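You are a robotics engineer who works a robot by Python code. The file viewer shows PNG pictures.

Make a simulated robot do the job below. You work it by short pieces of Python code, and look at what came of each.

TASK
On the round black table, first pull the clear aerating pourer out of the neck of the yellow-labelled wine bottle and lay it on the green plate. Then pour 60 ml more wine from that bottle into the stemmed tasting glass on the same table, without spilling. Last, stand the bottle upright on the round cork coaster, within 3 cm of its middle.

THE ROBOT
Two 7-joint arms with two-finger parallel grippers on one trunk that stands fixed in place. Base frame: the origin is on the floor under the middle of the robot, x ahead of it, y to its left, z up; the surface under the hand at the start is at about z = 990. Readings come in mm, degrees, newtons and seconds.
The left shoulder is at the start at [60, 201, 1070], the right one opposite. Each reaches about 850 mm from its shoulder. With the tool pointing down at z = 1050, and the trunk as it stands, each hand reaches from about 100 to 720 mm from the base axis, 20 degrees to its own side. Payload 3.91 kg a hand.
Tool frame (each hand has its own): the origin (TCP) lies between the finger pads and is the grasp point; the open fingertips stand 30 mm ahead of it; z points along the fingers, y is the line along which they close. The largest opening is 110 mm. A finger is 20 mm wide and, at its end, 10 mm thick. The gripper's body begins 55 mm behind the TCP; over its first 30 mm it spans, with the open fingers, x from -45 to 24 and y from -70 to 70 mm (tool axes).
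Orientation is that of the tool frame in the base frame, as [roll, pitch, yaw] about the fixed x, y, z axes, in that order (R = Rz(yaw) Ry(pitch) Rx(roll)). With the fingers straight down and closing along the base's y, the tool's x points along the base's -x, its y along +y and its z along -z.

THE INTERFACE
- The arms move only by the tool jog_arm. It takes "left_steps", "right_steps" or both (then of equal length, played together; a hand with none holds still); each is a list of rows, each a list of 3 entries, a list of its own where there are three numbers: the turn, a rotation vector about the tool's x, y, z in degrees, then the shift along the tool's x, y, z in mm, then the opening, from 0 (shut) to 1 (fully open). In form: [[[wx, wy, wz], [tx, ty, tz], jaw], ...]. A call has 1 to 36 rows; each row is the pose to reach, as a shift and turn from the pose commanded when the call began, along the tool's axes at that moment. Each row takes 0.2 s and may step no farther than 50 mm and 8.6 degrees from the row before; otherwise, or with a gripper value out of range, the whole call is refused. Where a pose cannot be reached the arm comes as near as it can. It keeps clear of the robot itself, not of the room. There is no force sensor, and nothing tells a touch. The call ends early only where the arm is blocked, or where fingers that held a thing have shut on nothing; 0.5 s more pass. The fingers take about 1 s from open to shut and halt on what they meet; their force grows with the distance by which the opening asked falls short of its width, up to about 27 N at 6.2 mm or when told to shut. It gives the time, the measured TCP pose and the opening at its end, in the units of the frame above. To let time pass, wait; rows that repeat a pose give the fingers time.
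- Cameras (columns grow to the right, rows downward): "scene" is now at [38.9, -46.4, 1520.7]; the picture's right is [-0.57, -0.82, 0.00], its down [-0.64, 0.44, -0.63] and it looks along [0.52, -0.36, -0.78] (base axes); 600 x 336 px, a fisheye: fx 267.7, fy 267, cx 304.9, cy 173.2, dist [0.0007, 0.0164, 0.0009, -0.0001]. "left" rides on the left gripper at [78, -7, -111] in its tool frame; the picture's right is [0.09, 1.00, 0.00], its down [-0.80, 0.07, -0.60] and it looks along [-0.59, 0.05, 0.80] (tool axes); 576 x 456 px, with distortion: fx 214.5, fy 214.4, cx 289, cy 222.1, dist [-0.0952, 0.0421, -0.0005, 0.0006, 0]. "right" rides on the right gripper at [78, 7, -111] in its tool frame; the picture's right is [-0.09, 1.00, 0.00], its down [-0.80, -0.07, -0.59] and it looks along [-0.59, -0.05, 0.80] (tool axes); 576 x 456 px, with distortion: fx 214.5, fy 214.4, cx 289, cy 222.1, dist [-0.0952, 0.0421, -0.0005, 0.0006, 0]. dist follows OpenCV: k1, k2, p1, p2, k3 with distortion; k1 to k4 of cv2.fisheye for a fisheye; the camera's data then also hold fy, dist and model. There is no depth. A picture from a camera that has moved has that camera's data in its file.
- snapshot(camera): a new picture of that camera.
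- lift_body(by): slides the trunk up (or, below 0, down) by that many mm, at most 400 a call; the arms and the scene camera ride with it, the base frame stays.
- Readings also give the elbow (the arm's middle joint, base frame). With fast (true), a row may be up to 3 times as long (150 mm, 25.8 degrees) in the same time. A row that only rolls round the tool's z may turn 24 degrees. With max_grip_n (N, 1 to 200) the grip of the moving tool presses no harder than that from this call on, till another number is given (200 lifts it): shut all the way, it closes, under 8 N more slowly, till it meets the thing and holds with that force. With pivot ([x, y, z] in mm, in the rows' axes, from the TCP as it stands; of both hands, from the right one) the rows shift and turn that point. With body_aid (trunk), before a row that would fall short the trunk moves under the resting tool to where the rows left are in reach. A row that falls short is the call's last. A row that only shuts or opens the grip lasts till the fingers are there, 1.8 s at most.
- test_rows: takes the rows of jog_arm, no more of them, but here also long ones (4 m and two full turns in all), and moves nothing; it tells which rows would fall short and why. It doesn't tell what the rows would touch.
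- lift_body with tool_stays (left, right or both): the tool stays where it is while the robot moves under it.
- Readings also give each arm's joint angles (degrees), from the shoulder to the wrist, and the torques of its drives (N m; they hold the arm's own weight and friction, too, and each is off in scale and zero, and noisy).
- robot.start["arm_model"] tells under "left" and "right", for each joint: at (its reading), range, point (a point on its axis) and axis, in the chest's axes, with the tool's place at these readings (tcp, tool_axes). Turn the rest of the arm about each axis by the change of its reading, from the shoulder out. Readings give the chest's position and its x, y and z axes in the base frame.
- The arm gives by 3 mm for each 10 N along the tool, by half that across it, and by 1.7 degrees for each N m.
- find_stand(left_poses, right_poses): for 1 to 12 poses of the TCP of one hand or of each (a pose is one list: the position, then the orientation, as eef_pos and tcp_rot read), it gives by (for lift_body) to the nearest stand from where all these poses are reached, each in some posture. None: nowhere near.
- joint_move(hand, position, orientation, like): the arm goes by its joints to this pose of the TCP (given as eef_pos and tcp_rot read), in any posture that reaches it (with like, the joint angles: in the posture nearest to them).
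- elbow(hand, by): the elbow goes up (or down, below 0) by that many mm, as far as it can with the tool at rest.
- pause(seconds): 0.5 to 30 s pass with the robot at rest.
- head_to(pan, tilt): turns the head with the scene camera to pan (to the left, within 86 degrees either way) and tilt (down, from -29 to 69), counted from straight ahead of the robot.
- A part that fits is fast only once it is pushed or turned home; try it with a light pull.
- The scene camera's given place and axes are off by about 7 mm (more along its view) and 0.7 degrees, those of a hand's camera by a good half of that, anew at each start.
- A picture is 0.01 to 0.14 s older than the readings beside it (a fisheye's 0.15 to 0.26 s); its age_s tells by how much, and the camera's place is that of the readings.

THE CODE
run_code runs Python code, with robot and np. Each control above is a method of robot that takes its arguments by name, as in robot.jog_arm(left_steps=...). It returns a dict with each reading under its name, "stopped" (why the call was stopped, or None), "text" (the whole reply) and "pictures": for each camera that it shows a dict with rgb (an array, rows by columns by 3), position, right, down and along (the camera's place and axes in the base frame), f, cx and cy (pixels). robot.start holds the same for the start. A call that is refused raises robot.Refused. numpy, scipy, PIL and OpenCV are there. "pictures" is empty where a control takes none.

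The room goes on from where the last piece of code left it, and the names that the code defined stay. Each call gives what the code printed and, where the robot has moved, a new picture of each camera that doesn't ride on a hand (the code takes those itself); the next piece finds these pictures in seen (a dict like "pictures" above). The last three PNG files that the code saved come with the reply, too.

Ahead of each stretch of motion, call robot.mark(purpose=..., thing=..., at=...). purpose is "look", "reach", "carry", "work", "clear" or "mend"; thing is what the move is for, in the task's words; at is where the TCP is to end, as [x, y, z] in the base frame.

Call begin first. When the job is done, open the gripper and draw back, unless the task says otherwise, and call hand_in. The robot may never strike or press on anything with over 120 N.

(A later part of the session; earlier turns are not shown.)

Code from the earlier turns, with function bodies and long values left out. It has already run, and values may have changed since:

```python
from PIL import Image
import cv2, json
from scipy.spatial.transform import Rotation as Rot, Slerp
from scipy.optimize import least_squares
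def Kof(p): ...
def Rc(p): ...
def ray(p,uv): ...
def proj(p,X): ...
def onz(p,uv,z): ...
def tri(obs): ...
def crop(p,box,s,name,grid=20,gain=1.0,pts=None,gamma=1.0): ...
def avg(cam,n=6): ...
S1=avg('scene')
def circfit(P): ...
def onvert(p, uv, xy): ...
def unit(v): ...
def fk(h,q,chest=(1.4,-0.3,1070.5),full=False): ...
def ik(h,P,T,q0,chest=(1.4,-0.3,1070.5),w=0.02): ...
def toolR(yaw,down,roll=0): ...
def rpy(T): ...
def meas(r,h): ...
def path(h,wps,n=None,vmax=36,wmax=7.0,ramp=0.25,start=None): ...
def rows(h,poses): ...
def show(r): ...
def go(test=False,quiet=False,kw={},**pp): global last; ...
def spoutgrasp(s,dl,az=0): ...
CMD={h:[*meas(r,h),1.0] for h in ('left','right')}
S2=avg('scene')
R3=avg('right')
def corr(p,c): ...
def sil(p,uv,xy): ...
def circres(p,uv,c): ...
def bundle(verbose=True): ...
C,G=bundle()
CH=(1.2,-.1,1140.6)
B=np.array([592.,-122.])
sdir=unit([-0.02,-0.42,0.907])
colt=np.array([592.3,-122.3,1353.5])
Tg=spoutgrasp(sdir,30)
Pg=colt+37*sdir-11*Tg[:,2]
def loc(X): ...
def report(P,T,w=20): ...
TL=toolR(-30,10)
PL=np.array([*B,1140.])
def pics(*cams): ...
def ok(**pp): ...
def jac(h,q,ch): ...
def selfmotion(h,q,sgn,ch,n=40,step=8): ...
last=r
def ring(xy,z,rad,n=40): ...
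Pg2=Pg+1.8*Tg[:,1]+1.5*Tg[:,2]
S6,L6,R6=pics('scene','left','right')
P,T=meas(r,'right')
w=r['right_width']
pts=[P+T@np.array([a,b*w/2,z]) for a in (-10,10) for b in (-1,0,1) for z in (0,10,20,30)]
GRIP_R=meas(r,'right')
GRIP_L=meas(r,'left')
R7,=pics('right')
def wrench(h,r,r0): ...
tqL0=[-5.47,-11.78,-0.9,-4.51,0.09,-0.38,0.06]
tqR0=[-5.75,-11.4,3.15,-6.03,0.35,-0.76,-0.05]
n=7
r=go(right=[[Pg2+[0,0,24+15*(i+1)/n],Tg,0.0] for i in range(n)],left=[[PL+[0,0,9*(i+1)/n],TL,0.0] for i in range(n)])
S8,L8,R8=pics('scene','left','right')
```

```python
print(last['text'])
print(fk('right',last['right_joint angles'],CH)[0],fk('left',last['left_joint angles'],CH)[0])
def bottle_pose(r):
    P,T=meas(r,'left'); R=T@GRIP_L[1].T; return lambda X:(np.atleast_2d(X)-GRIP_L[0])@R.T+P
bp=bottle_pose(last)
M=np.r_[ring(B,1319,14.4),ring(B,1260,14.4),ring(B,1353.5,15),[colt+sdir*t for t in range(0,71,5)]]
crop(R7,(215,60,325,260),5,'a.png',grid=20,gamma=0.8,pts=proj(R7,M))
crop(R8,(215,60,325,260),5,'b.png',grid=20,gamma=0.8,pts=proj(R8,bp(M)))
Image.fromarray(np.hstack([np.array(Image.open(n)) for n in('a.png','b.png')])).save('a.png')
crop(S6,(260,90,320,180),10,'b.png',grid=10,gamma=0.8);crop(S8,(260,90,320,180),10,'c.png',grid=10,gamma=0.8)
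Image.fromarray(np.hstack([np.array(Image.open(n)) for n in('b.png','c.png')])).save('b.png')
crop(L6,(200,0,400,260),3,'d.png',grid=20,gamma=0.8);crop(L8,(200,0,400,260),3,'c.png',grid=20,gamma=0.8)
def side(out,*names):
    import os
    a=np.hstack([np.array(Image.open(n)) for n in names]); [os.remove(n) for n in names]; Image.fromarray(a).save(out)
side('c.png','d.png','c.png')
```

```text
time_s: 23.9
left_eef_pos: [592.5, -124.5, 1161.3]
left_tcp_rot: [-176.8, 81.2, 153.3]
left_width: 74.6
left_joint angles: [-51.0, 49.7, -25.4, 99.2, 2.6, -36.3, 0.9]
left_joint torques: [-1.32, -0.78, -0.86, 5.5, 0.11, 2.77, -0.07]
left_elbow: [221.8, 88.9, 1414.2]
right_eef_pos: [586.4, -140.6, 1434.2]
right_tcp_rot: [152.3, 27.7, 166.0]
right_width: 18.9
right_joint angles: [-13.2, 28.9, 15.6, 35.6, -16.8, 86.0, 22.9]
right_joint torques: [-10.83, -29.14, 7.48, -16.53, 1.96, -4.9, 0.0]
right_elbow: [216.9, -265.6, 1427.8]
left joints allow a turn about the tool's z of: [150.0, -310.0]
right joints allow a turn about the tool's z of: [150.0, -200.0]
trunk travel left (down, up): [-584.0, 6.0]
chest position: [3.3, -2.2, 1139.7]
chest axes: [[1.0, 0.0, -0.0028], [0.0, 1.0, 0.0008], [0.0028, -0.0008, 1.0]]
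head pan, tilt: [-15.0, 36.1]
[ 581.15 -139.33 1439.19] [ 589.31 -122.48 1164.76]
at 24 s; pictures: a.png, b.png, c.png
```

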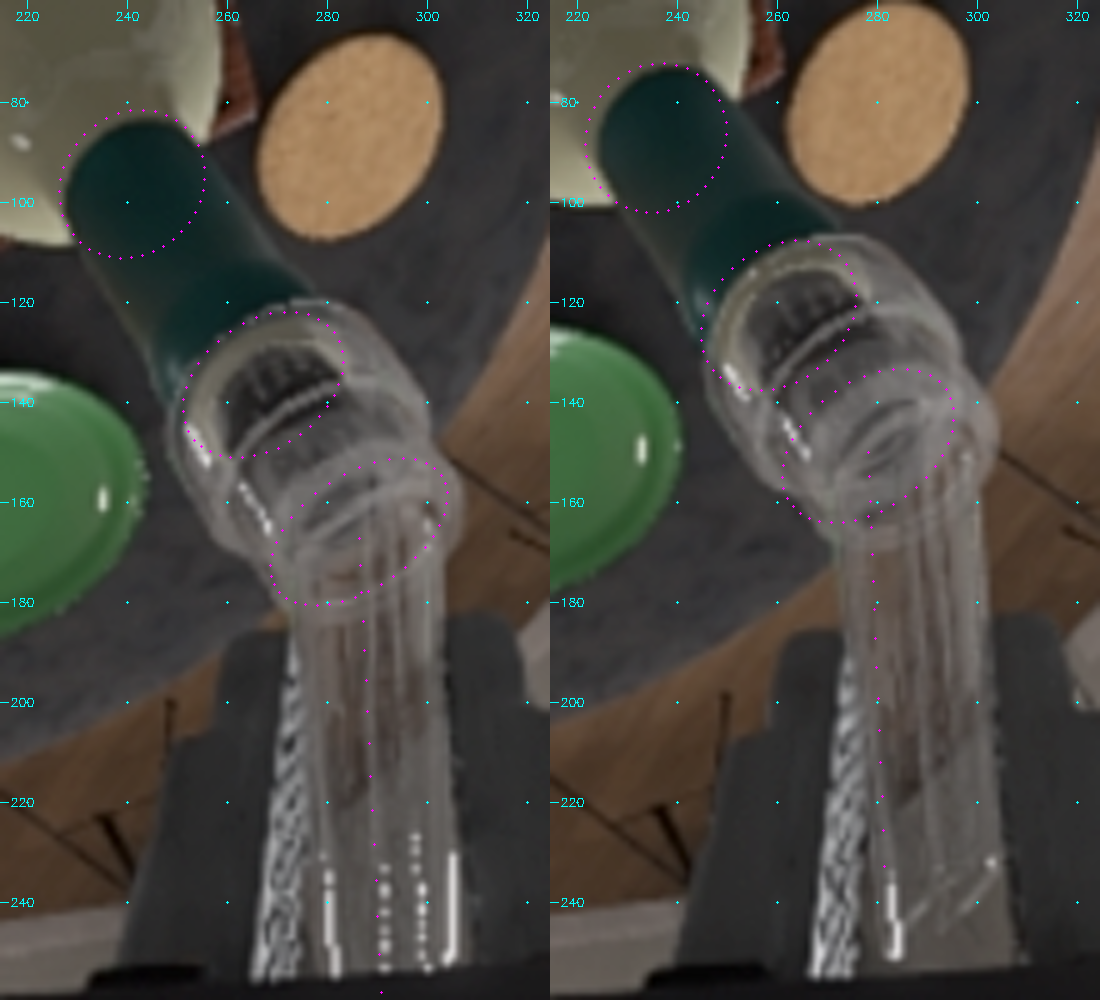

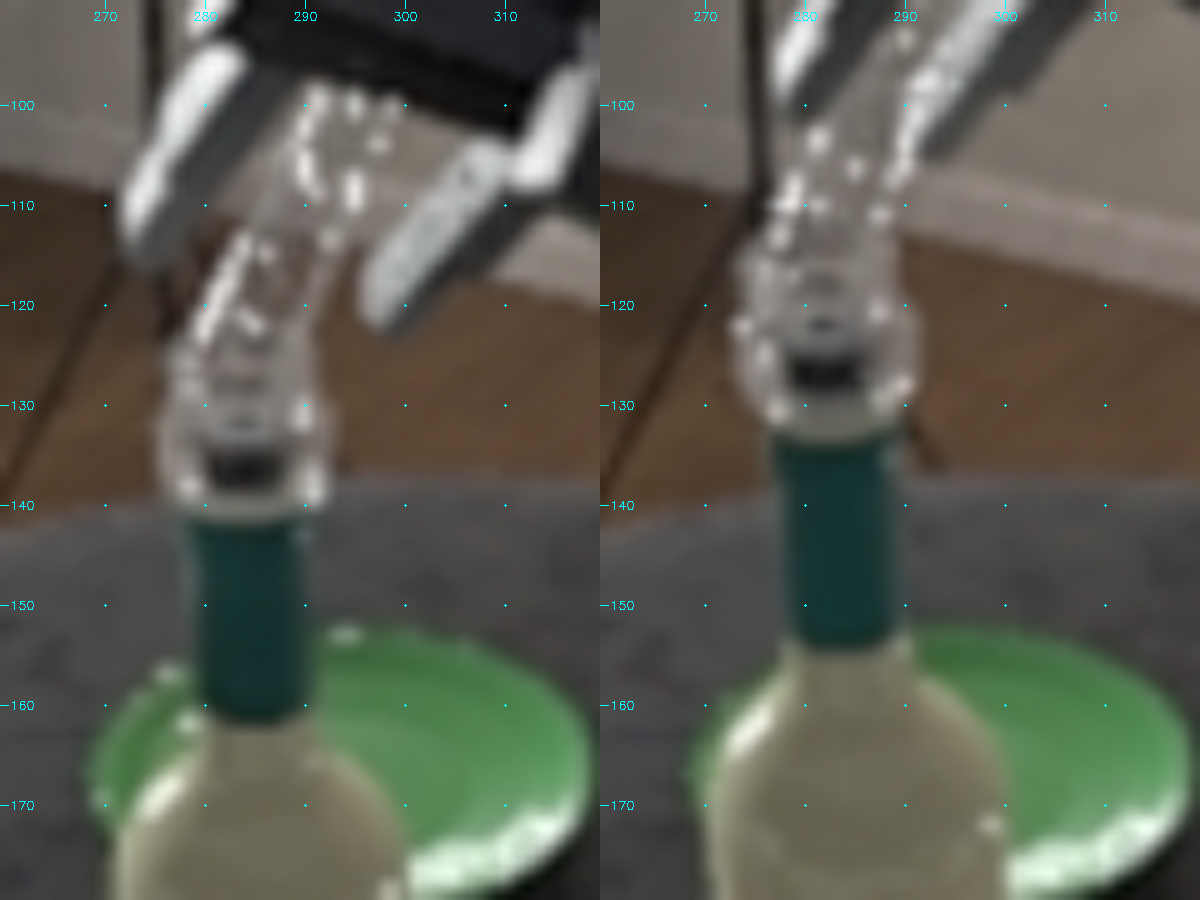

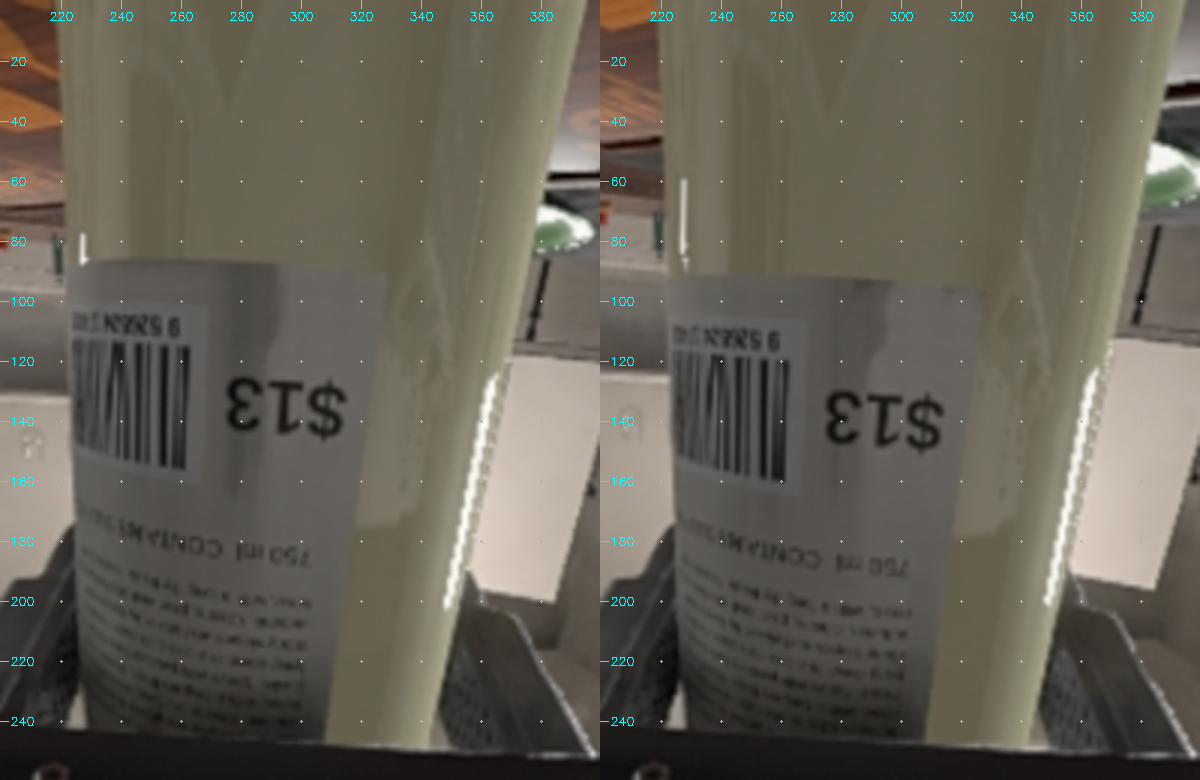

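```python
def Rz(a): return Rot.from_euler('z',a,degrees=True).as_matrix()
def sm(t): t=np.clip(t,0,1); return t*t*(3-2*t)
AX=np.array([592.,-121.,0])
n=12; pr=[];pl=[]
for i in range(n):
    a=sm((i+1)/3); b=sm((i-1)/(n-2))
    P=Pg2+[0,-3*a,39-8*a]
    pr.append([AX+Rz(8*b)@(P-AX),Rz(8*b)@Tg,0.0]); pl.append([PL+[0,0,9],Rz(-14*b)@TL,0.0])
if ok(left=pl,right=pr):
    robot.mark(purpose='work',thing='twist the clear aerating pourer loose in the bottle neck',at=pr[-1][0].tolist())
    r=go(left=pl,right=pr)
    print(wrench('left',r,tqL0),wrench('right',r,tqR0))
    S9,L9,R9=pics('scene','left','right')
    crop(R9,(170,40,420,290),4,'a.png',grid=20,gamma=0.8)
    crop(L9,(0,0,576,300),2,'b.png',grid=50,gamma=0.8)
    crop(S9,(240,50,340,180),8,'c.png',grid=20,gamma=0.8)
```

```text
every row is in reach
t 26.7 stopped None
left [ 593.7 -122.7 1152.9] err [ 1.7 -0.7  3.9] [-0.13 -0.16  0.1 ] w 74.6 
  q [-37.2, 47.0, -15.3, 97.7, -27.6, -36.1, 12.8] tq [-3.64, -7.4, -0.49, -1.26, -0.01, 0.89, 0.11] el [257.0, 139.8, 1408.0]
right [ 588.2 -146.3 1431.7] err [-1.51 -3.14  5.5 ] [-0.    0.09 -0.66] w 18.3 
  q [-9.7, 30.5, 18.2, 32.8, -12.8, 88.5, 14.6] tq [-9.0, -23.34, 5.84, -12.06, 1.92, -3.45, -0.1] el [229.4, -273.6, 1422.3]
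[ 0.67  1.41 -7.8  -0.69  0.32 -1.07] [-15.76  -1.34   6.27   1.71  -4.13  -1.22]
at 27 s; pictures: scene, a.png, b.png, c.png
```

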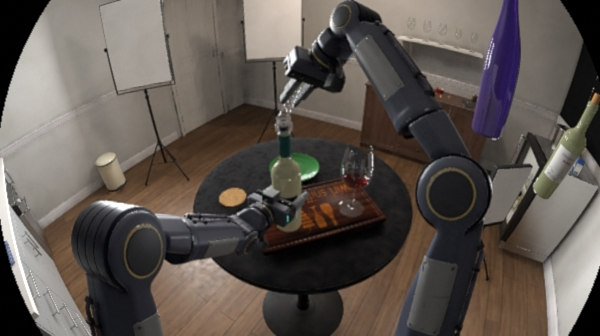

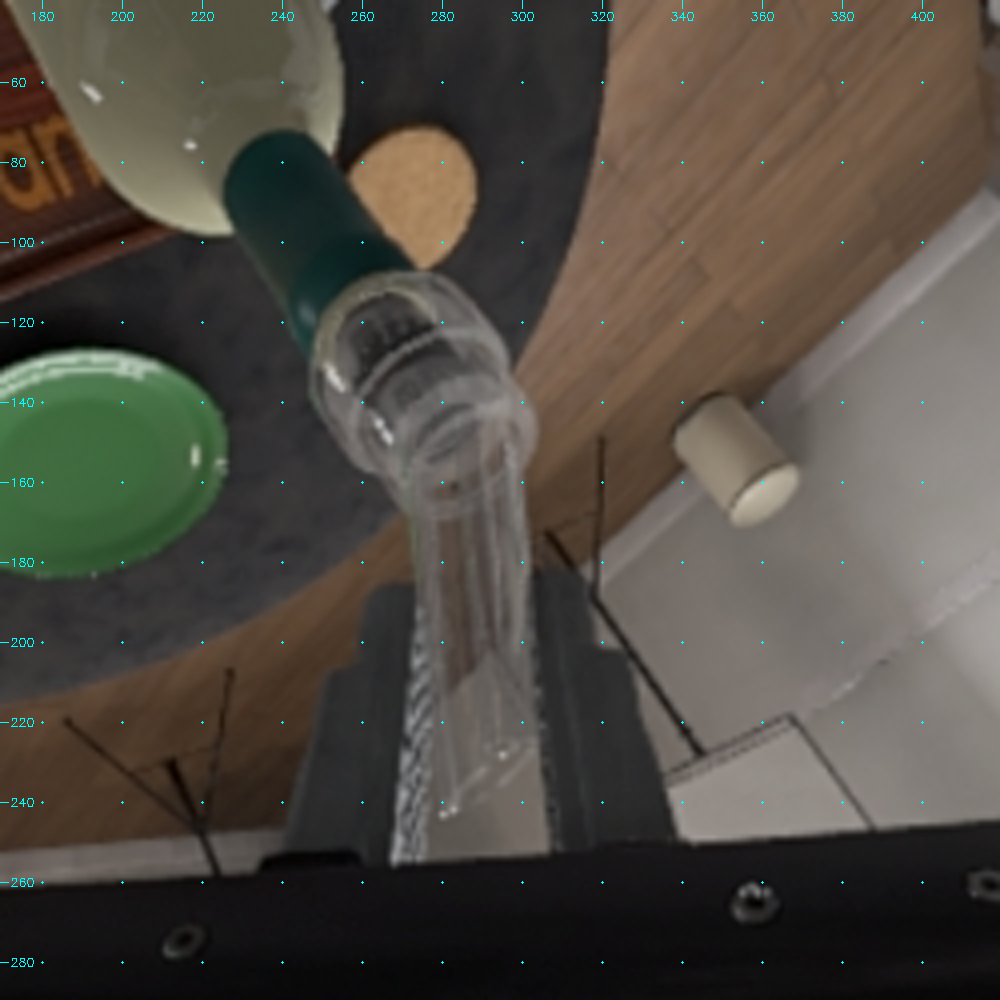

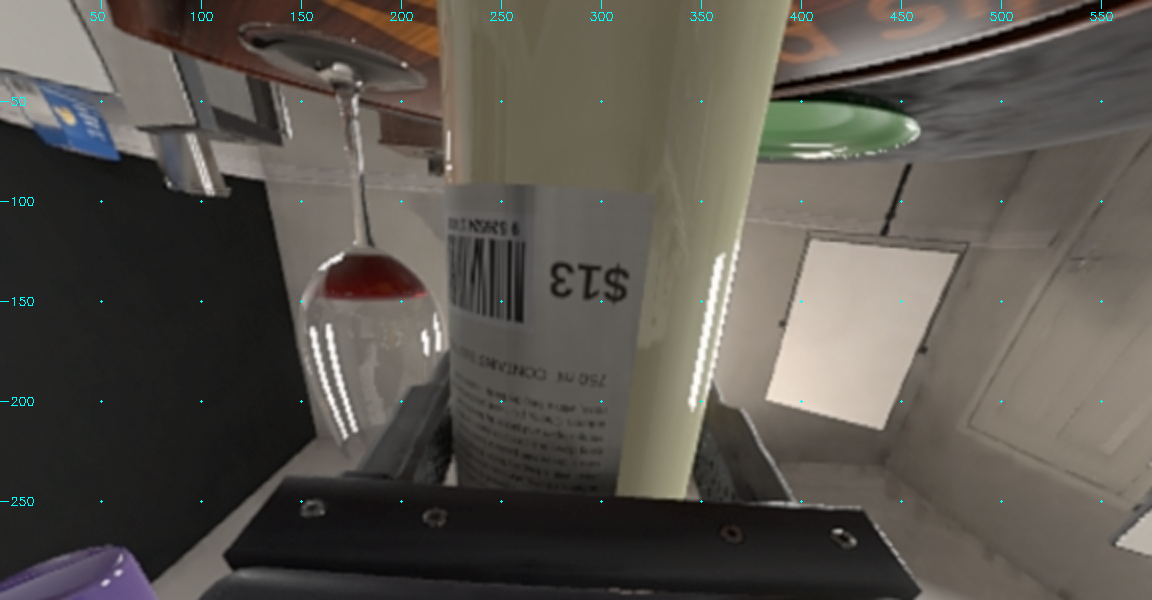

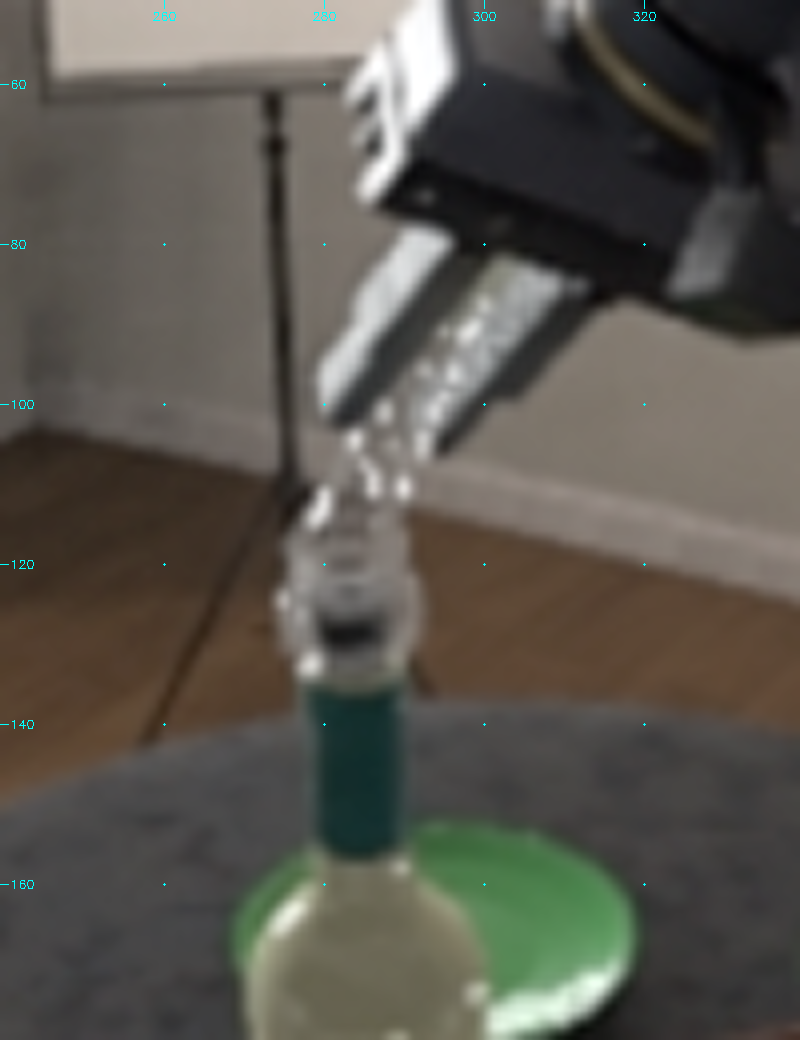

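```python
def relfit(Rp,r,obs):
    # slide of the pourer along its spout in the right hand since the first grip
    P,T=meas(r,'right'); R=T@GRIP_R[1].T
    def W(X,d): return (np.array(X)-d[0]*sdir+np.array([d[1],0,0])-GRIP_R[0])@R.T+P
    s=least_squares(lambda d:np.r_[np.concatenate([proj(Rp,W(X,d))-uv for X,uv in obs]),d[1]*0.2],[10,0]); return s.x,s.fun,W([*B,1319],s.x)
cham=onvert(R7,(288,166),B); print(cham)
tipw=np.array([590,-161,1421.8])
print('R9',relfit(R9,last,[(cham,(286,151.3)),(tipw,(281,243.5))]))
print('lip by left',bottle_pose(last)([*B,1319+2.5]))
crop(R7,(215,60,325,190),6,'a.png',grid=20,gamma=0.7);crop(R9,(215,50,325,180),6,'b.png',grid=20,gamma=0.7);side('a.png','a.png','b.png')
```

```text
[ 591.7  -120.87 1353.62]
R9 (array([20.24,  6.64]), array([ 0.13, -0.12, -1.38,  0.12,  1.33]), array([ 597.82, -117.86, 1335.83]))
lip by left [[ 594.12 -121.44 1333.6 ]]
at 27 s; pictures: a.png
```

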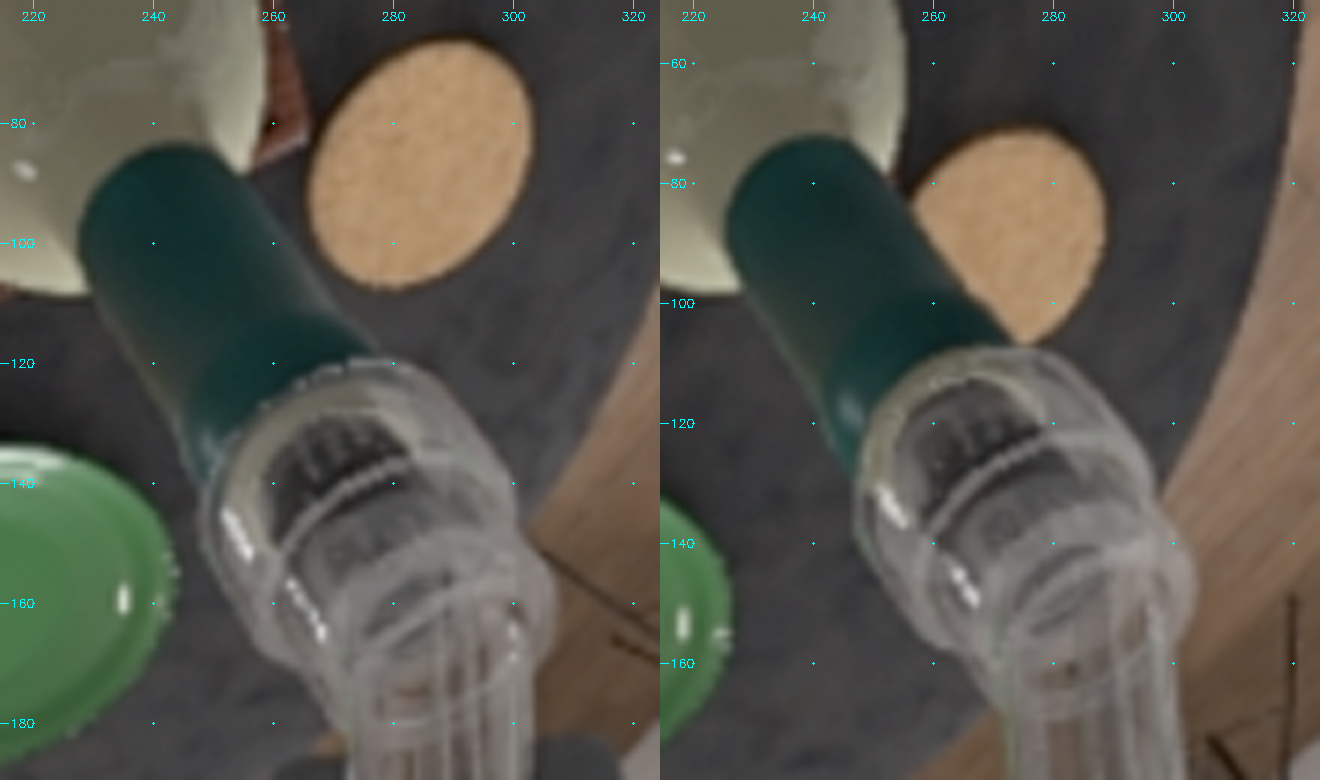

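```python
AX=np.array([592.,-122.,0])
Pr0,Tr0,_=CMD['right']; Pl0,Tl0,_=CMD['left']
Pt=AX+Rz(8)@(Pg2-1.5*sdir-AX)+[0,0,3.5]
Pd=Pr0+[0,1.5,-14]
pr=[[Pr0+(Pd-Pr0)*sm((i+1)/4),Tr0,0.0] for i in range(4)]+[[Pd,Tr0,0.36]]+[[Pd+(Pt-Pd)*sm((i+1)/3),Tr0,0.36] for i in range(3)]
PL1=np.array([*B,1137.5])
pl=[[Pl0+(PL1-Pl0)*sm((i+1)/4),Tl0,0.0] for i in range(8)]
if ok(left=pl,right=pr):
    robot.mark(purpose='mend',thing='grip the clear aerating pourer lower after the fingers slid',at=Pt.tolist())
    r=go(left=pl,right=pr)
    S9,L9,R9=pics('scene','left','right')
    P,T=meas(r,'right'); w=r['right_width']
    pts=[P+T@np.array([a,b*w/2,z]) for a in (-10,10) for b in (-1,0,1) for z in (0,10,20,30)]
    crop(R9,(170,40,420,290),4,'a.png',grid=20,gamma=0.8,pts=proj(R9,np.r_[pts,ring(B,1260,14.4),ring(B,1357,15)]))
    crop(L9,(0,0,576,300),2,'b.png',grid=50,gamma=0.8)
```

```text
every row is in reach
t 29.9 stopped None
left [ 592.1 -121.9 1137.8] err [0.1 0.1 0.3] [ 0.21 -0.06  0.08] w 74.6 
  q [-36.6, 48.7, -15.3, 98.0, -27.4, -37.8, 12.2] tq [-5.32, -11.46, -0.56, -4.94, 0.33, -0.25, 0.15] el [262.8, 134.2, 1402.5]
right [ 588.5 -140.7 1398.5] err [-0.59 -1.13  1.16] [-0.09  0.1  -0.21] w 39.4 
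  q [-6.5, 27.3, 18.5, 44.8, -10.9, 80.2, 14.1] tq [-5.65, -11.83, 2.71, -5.25, 0.22, -0.67, -0.06] el [211.8, -289.3, 1428.1]
at 30 s; pictures: scene, a.png, b.png
```

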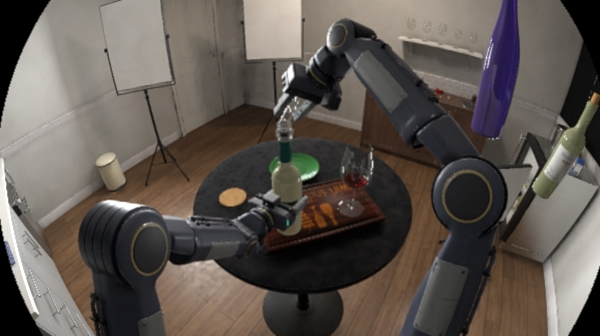

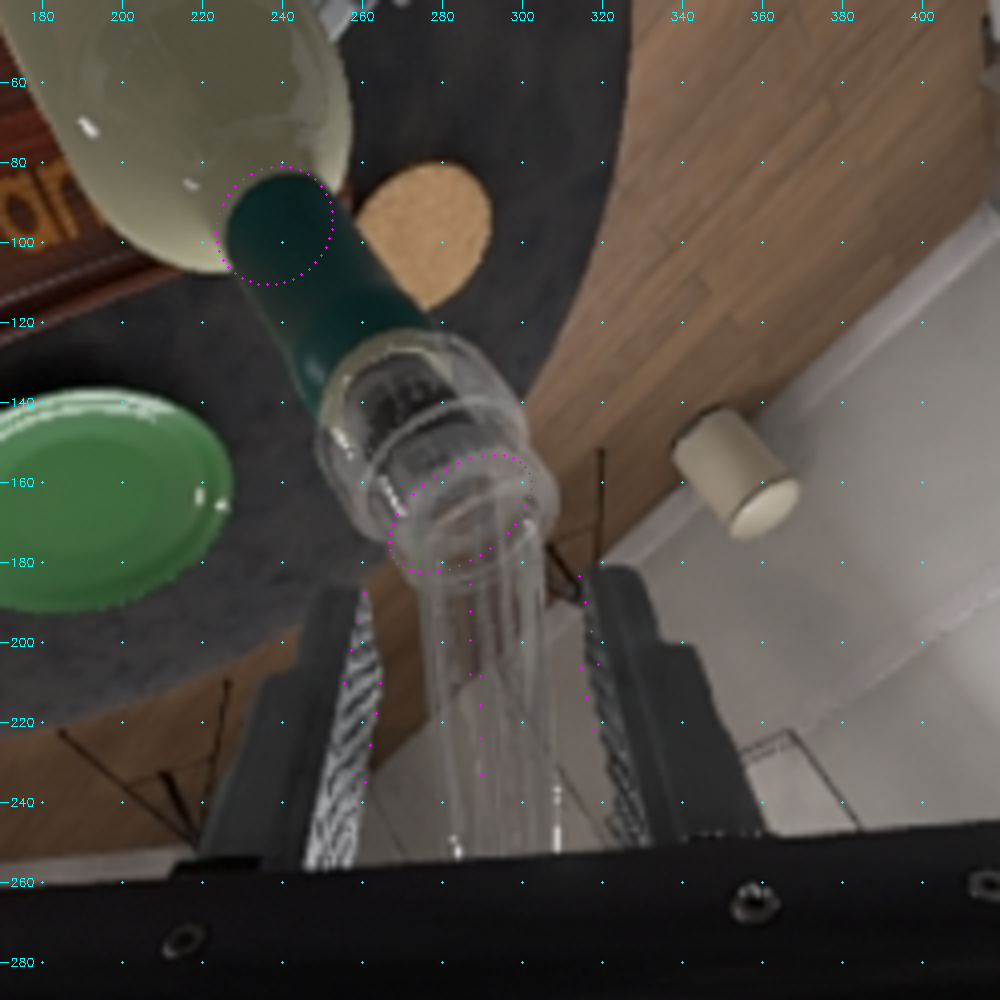

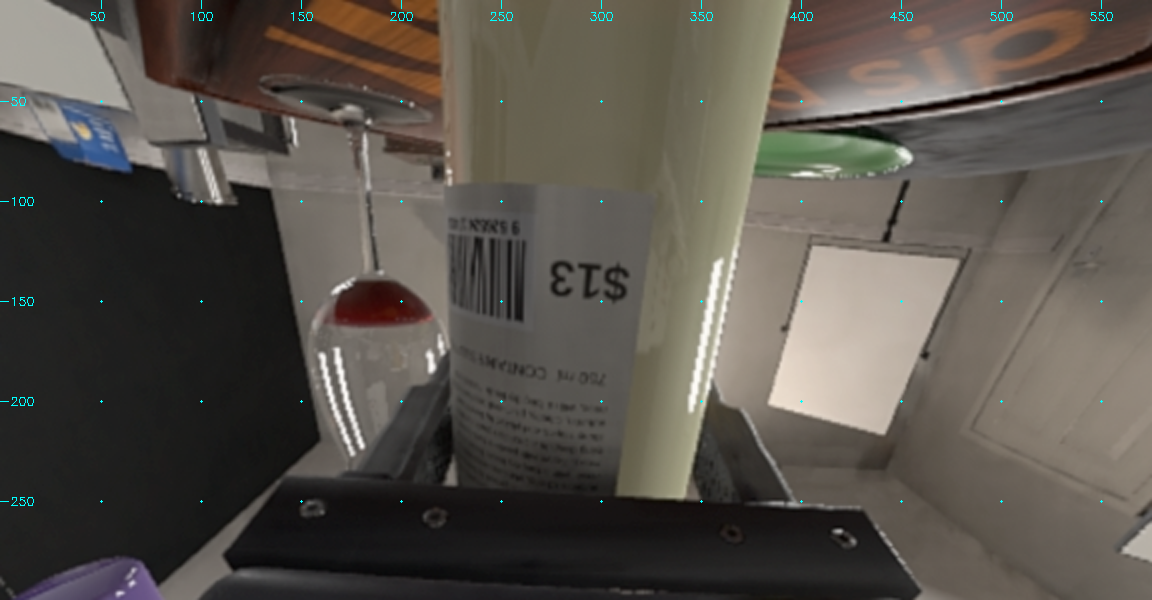

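```python
Pt2=Pt+1.5*Tr0[:,1]+[0,0,0.5]
robot.mark(purpose='reach',thing='clear aerating pourer',at=Pt2.tolist())
r=go(right=[[Pt2,Tr0,0.3],[Pt2,Tr0,0.0]])
GRIP_R2=meas(r,'right'); GRIP_L2=meas(r,'left')
R10,=pics('right')
n=20; pr=[];pl=[]
for i in range(n):
    a=sm((i+1)/5); t=np.clip((i-1)/(n-2),0,1); b=0.5*t+0.5*sm(t)
    pr.append([AX+Rz(-30*b)@(Pt2-AX)+[0,0,(17+7)*a+13*b],Rz(-30*b)@Tr0,0.0]); pl.append([PL1+[0,0,7*a],Rz(26*b)@Tl0,0.0])
if ok(left=pl,right=pr):
    robot.mark(purpose='work',thing='twist and pull the clear aerating pourer out of the bottle neck',at=pr[-1][0].tolist())
    r=go(left=pl,right=pr)
    S11,L11,R11=pics('scene','left','right')
    crop(R10,(200,40,350,270),4,'a.png',grid=20,gamma=0.7);crop(R11,(200,40,350,270),4,'b.png',grid=20,gamma=0.7);side('a.png','a.png','b.png')
    crop(L11,(0,0,576,300),2,'b.png',grid=50,gamma=0.8)
    crop(S11,(240,50,340,180),8,'c.png',grid=20,gamma=0.8)
```

```text
t 30.8 stopped None
left [ 592.1 -121.9 1137.8] err [0.1 0.1 0.3] [ 0.04 -0.18 -0.01] w 74.6 
  q [-36.6, 48.7, -15.3, 98.0, -27.5, -37.7, 12.2] tq [-5.28, -11.43, -0.37, -5.19, 0.3, -0.23, 0.15] el [262.3, 137.3, 1403.3]
right [ 588.3 -139.8 1399.7] err [-0.6  -1.58  1.23] [ 0.09  0.18 -0.11] w 20.2 
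  q [-6.7, 27.4, 18.5, 44.4, -10.9, 80.5, 14.2] tq [-4.86, -11.39, 2.62, -5.09, 0.25, -0.49, -0.15] el [214.6, -285.9, 1432.1]
every row is in reach
t 35.3 stopped None
left [ 594.4 -122.  1151.7] err [2.4 0.  7.2] [-0.96 -0.35 -0.23] w 74.6 
  q [-61.3, 55.8, -33.8, 97.7, 27.5, -35.3, -7.3] tq [-3.57, -4.9, -0.44, 0.63, -0.04, 1.74, -0.28] el [194.3, 35.7, 1403.9]
right [ 579.9 -135.8 1436.8] err [-1.31 -1.3   1.33] [-0.63  0.2   0.01] w 18.0 
  q [-22.9, 25.6, 7.1, 43.6, -28.4, 80.6, 47.3] tq [-10.26, -22.21, 6.0, -15.24, 0.34, -4.12, 0.21] el [195.4, -252.7, 1446.3]
at 35 s; pictures: scene, a.png, b.png, c.png
```

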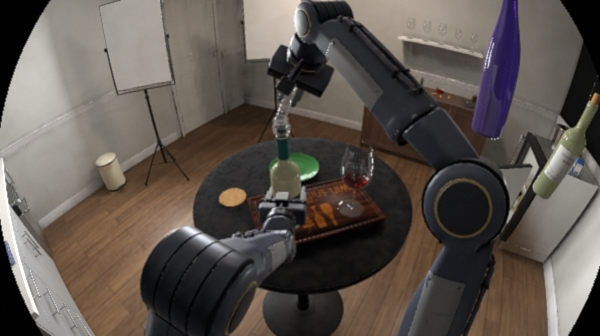

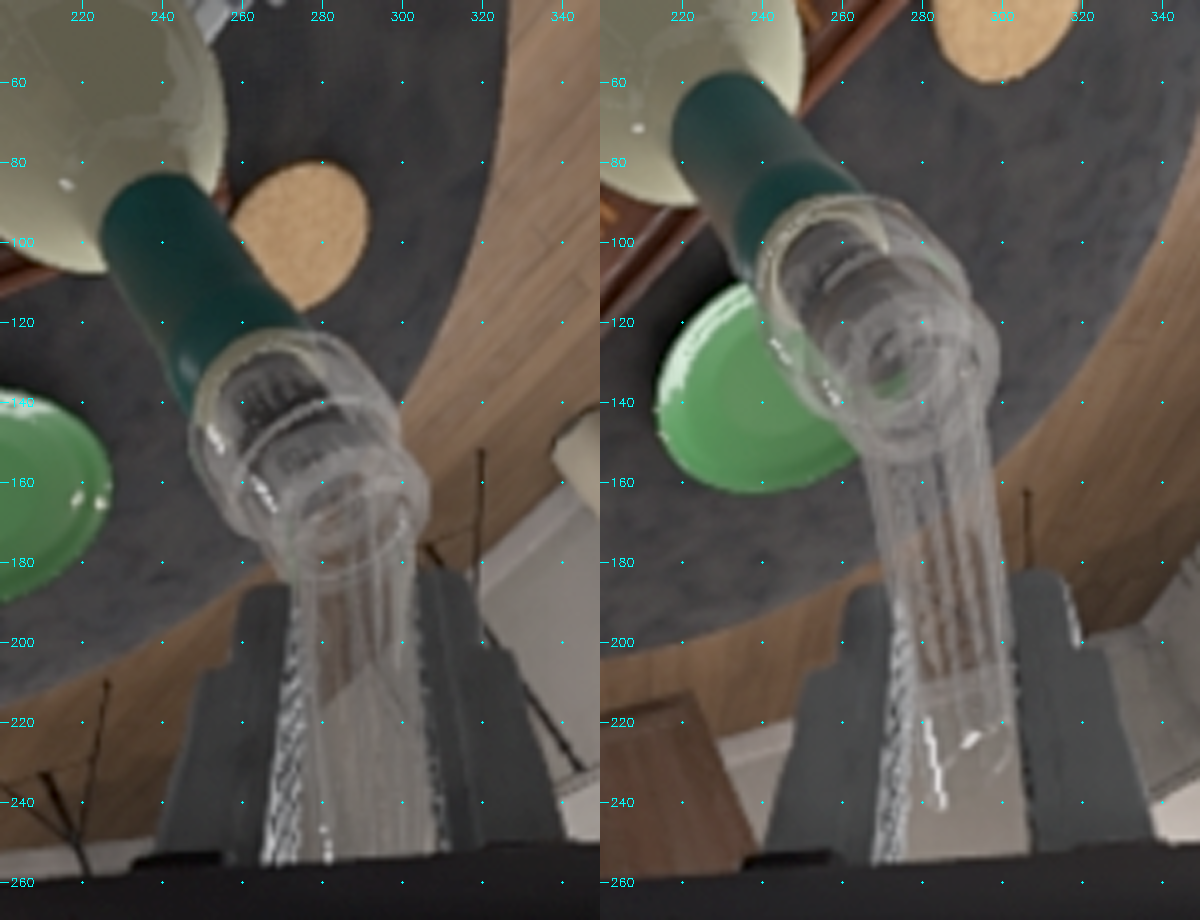

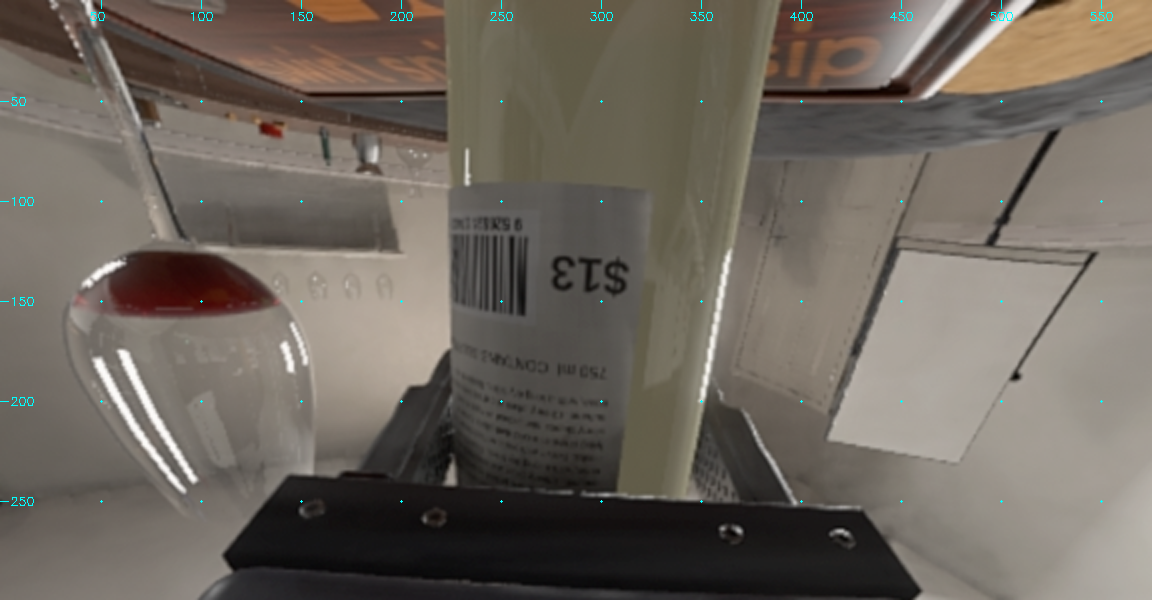

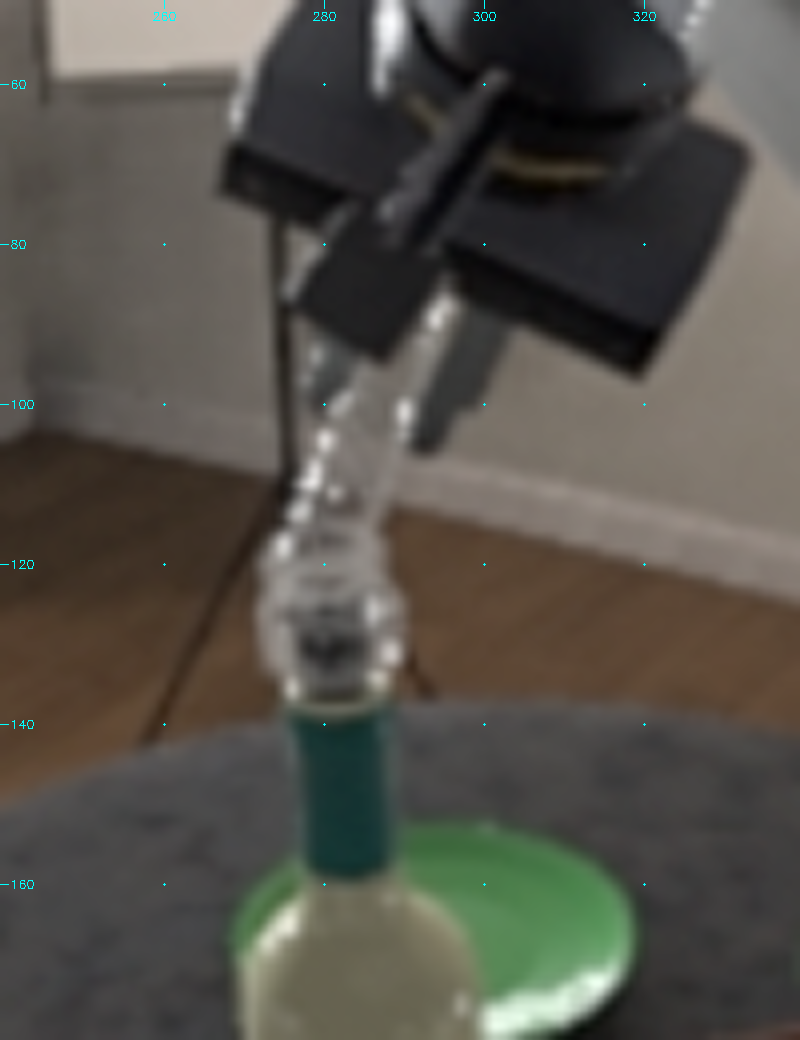

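```python
print('lip',tri([(R11,(254.5,105)),(S11,(281.8,136.3))]))
print('foil',tri([(R11,(230,72)),(S11,(283.2,157))]))
print('cham',tri([(R11,(280.5,136)),(S11,(280,119))]))
print('tip',tri([(R11,(285,241)),(S11,(295.5,86.5))]))
print('ref lip',tri([(R7,(267.5,136.5)),(S6,(284,138.5))]),'tip',tri([(R3,(286.3,222)),(S2,(300.7,96))]))
def rect(p,center,xdir,w,h,s,name,gamma=0.8,grid=10,gain=1.0):
    # resample the picture on the vertical plane through center that faces the camera
    n=np.r_[np.array(center[:2])-p['position'][:2],0]; n=unit(n); e=np.array([n[1],-n[0],0])
    a,b=np.meshgrid((np.arange(w*s)-w*s/2)/s,(h*s/2-np.arange(h*s))/s)
    X=np.array(center)+a.reshape(-1,1)*e+b.reshape(-1,1)*np.array([0,0,1.])
    U=fastproj(p,X).reshape(a.shape+(2,)).astype(np.float32)
    im=cv2.remap(p['rgb'],U[...,0],U[...,1],cv2.INTER_CUBIC); raw=im.copy()
    im=np.ascontiguousarray(np.clip(255*(im/255.)**gamma*gain,0,255).astype(np.uint8))
    if grid:
        for z in range(int((center[2]-h/2)//grid+1)*grid,int(center[2]+h/2),grid):
            Y=int(h*s/2-(z-center[2])*s); cv2.putText(im,str(z),(2,Y+4),0,.4,(0,255,255),1)
            for x in range(-(w//2//grid)*grid,w//2,grid):
                cv2.circle(im,(int(w*s/2+x*s),Y),1,(0,255,255),-1); cv2.putText(im,str(x),(int(w*s/2+x*s)-8,12),0,.4,(0,255,255),1)
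    if name: Image.fromarray(im).save(name)
    return raw
def fastproj(p,X):
    if p['model']=='fisheye': return np.atleast_2d(proj(p,X))
    c=(np.atleast_2d(X)-p['position'])@Rc(p); x=c[:,0]/c[:,2]; y=c[:,1]/c[:,2]; k1,k2,p1,p2,k3=p['dist']; r2=x*x+y*y; g=1+k1*r2+k2*r2**2+k3*r2**3
    return np.c_[p['f']*(x*g+2*p1*x*y+p2*(r2+2*x*x))+p['cx'],p['fy']*(y*g+p1*(r2+2*y*y)+2*p2*x*y)+p['cy']]
rect(corr(R3,C[2]),[*B,1360],None,80,150,5,'a.png',0.7);rect(R6,[*B,1360],None,80,150,5,'b.png',0.7);rect(corr(S1,C[0]),[*B,1360],None,80,150,5,'c.png',0.8)
side('a.png','a.png','b.png','c.png')
```

```text
lip (array([ 586.87, -115.9 , 1328.8 ]), [array([ 0., -0.]), array([0., 0.])])
foil (array([ 585.93, -117.38, 1272.94]), [array([ 0.7, -0.4]), array([0.3, 0. ])])
cham (array([ 587.25, -113.02, 1372.54]), [array([-0.9,  0.3]), array([-0.3, -0.1])])
tip (array([ 599.11, -152.04, 1440.28]), [array([-0.2, -0.3]), array([-0. , -0.1])])
ref lip (array([ 591.19, -121.77, 1319.26]), [array([0.2, 0.1]), array([0.1, 0.1])]) tip (array([ 611.68, -162.01, 1413.59]), [array([-0.5, -1.2]), array([-0. , -0.7])])
at 35 s; pictures: a.png
```

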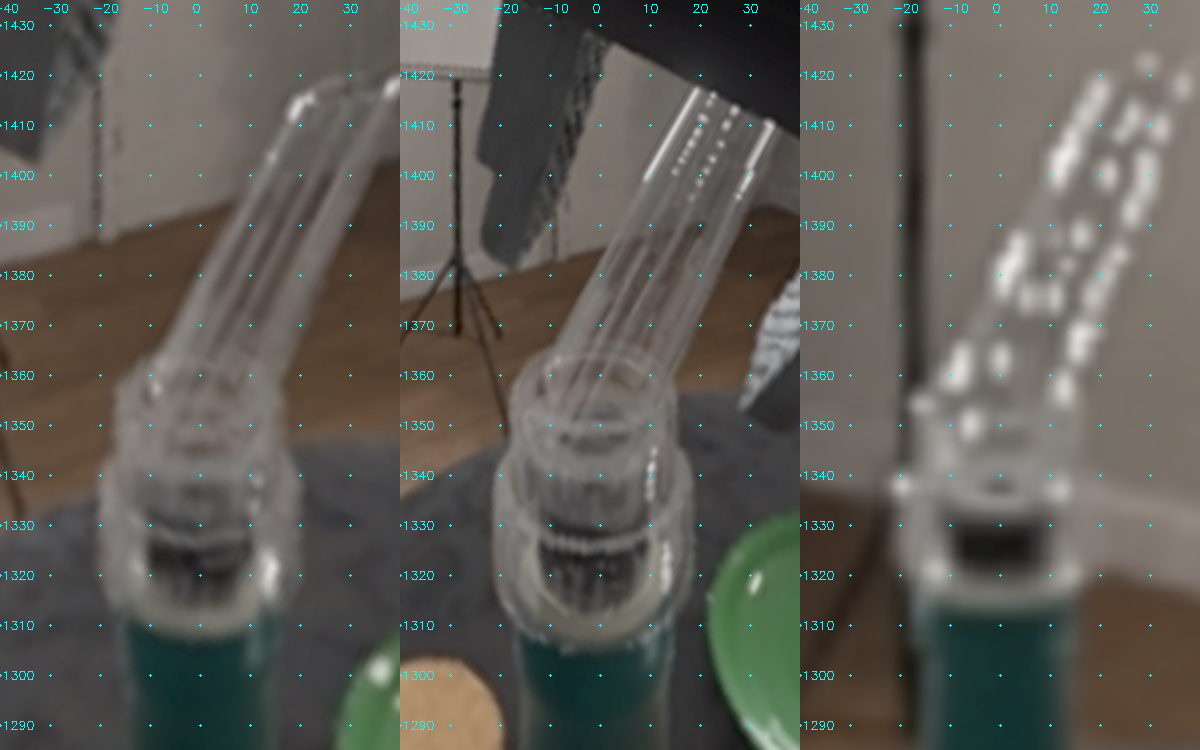

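```python
Pr0,Tr0,_=CMD['right']; Pl0,Tl0,_=CMD['left']
Pd=Pr0+[8,-9,-16]
pr=[[Pr0+(Pd-Pr0)*sm((i+1)/5),Tr0,0.0] for i in range(5)]+[[Pd,Tr0,0.62]]
pl=[[Pl0+(PL1+[0,0,1]-Pl0)*sm((i+1)/5),Tl0,0.0] for i in range(6)]
if ok(left=pl,right=pr):
    robot.mark(purpose='mend',thing='change the grip from the spout to the collar of the clear aerating pourer',at=Pd.tolist())
    r=go(left=pl,right=pr)
    S12,L12,R12=pics('scene','left','right')
    crop(R12,(200,40,350,270),5,'a.png',grid=10,gamma=0.7,pts=proj(R12,np.r_[ring(B,1260,14.4),ring(B,1319,14.4)]))
    crop(L6,(200,0,400,260),3,'d.png',grid=20,gamma=0.8);crop(L12,(200,0,400,260),3,'b.png',grid=20,gamma=0.8);side('b.png','d.png','b.png')
    crop(S12,(250,70,330,180),9,'c.png',grid=10,gamma=0.8,pts=proj(S12,np.r_[ring(B,1260,14.4),ring(B,1319,14.4)]))
```

```text
every row is in reach
t 37.1 stopped None
left [ 592.7 -122.8 1136.9] err [ 0.7 -0.8 -1.6] [0.23 0.35 0.09] w 74.6 
  q [-61.1, 57.1, -33.7, 97.8, 27.8, -35.3, -7.6] tq [-6.34, -13.05, -2.08, -6.4, 0.07, -1.0, 0.07] el [197.0, 31.6, 1395.5]
right [ 588.4 -144.3 1421.1] err [-0.81 -0.8   1.63] [0.24 0.06 0.13] w 68.1 
  q [-20.2, 24.8, 7.2, 47.0, -26.6, 76.9, 46.8] tq [-4.82, -10.48, 2.19, -5.43, -0.1, -0.71, -0.12] el [193.0, -259.5, 1444.2]
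at 37 s; pictures: scene, a.png, b.png, c.png
```

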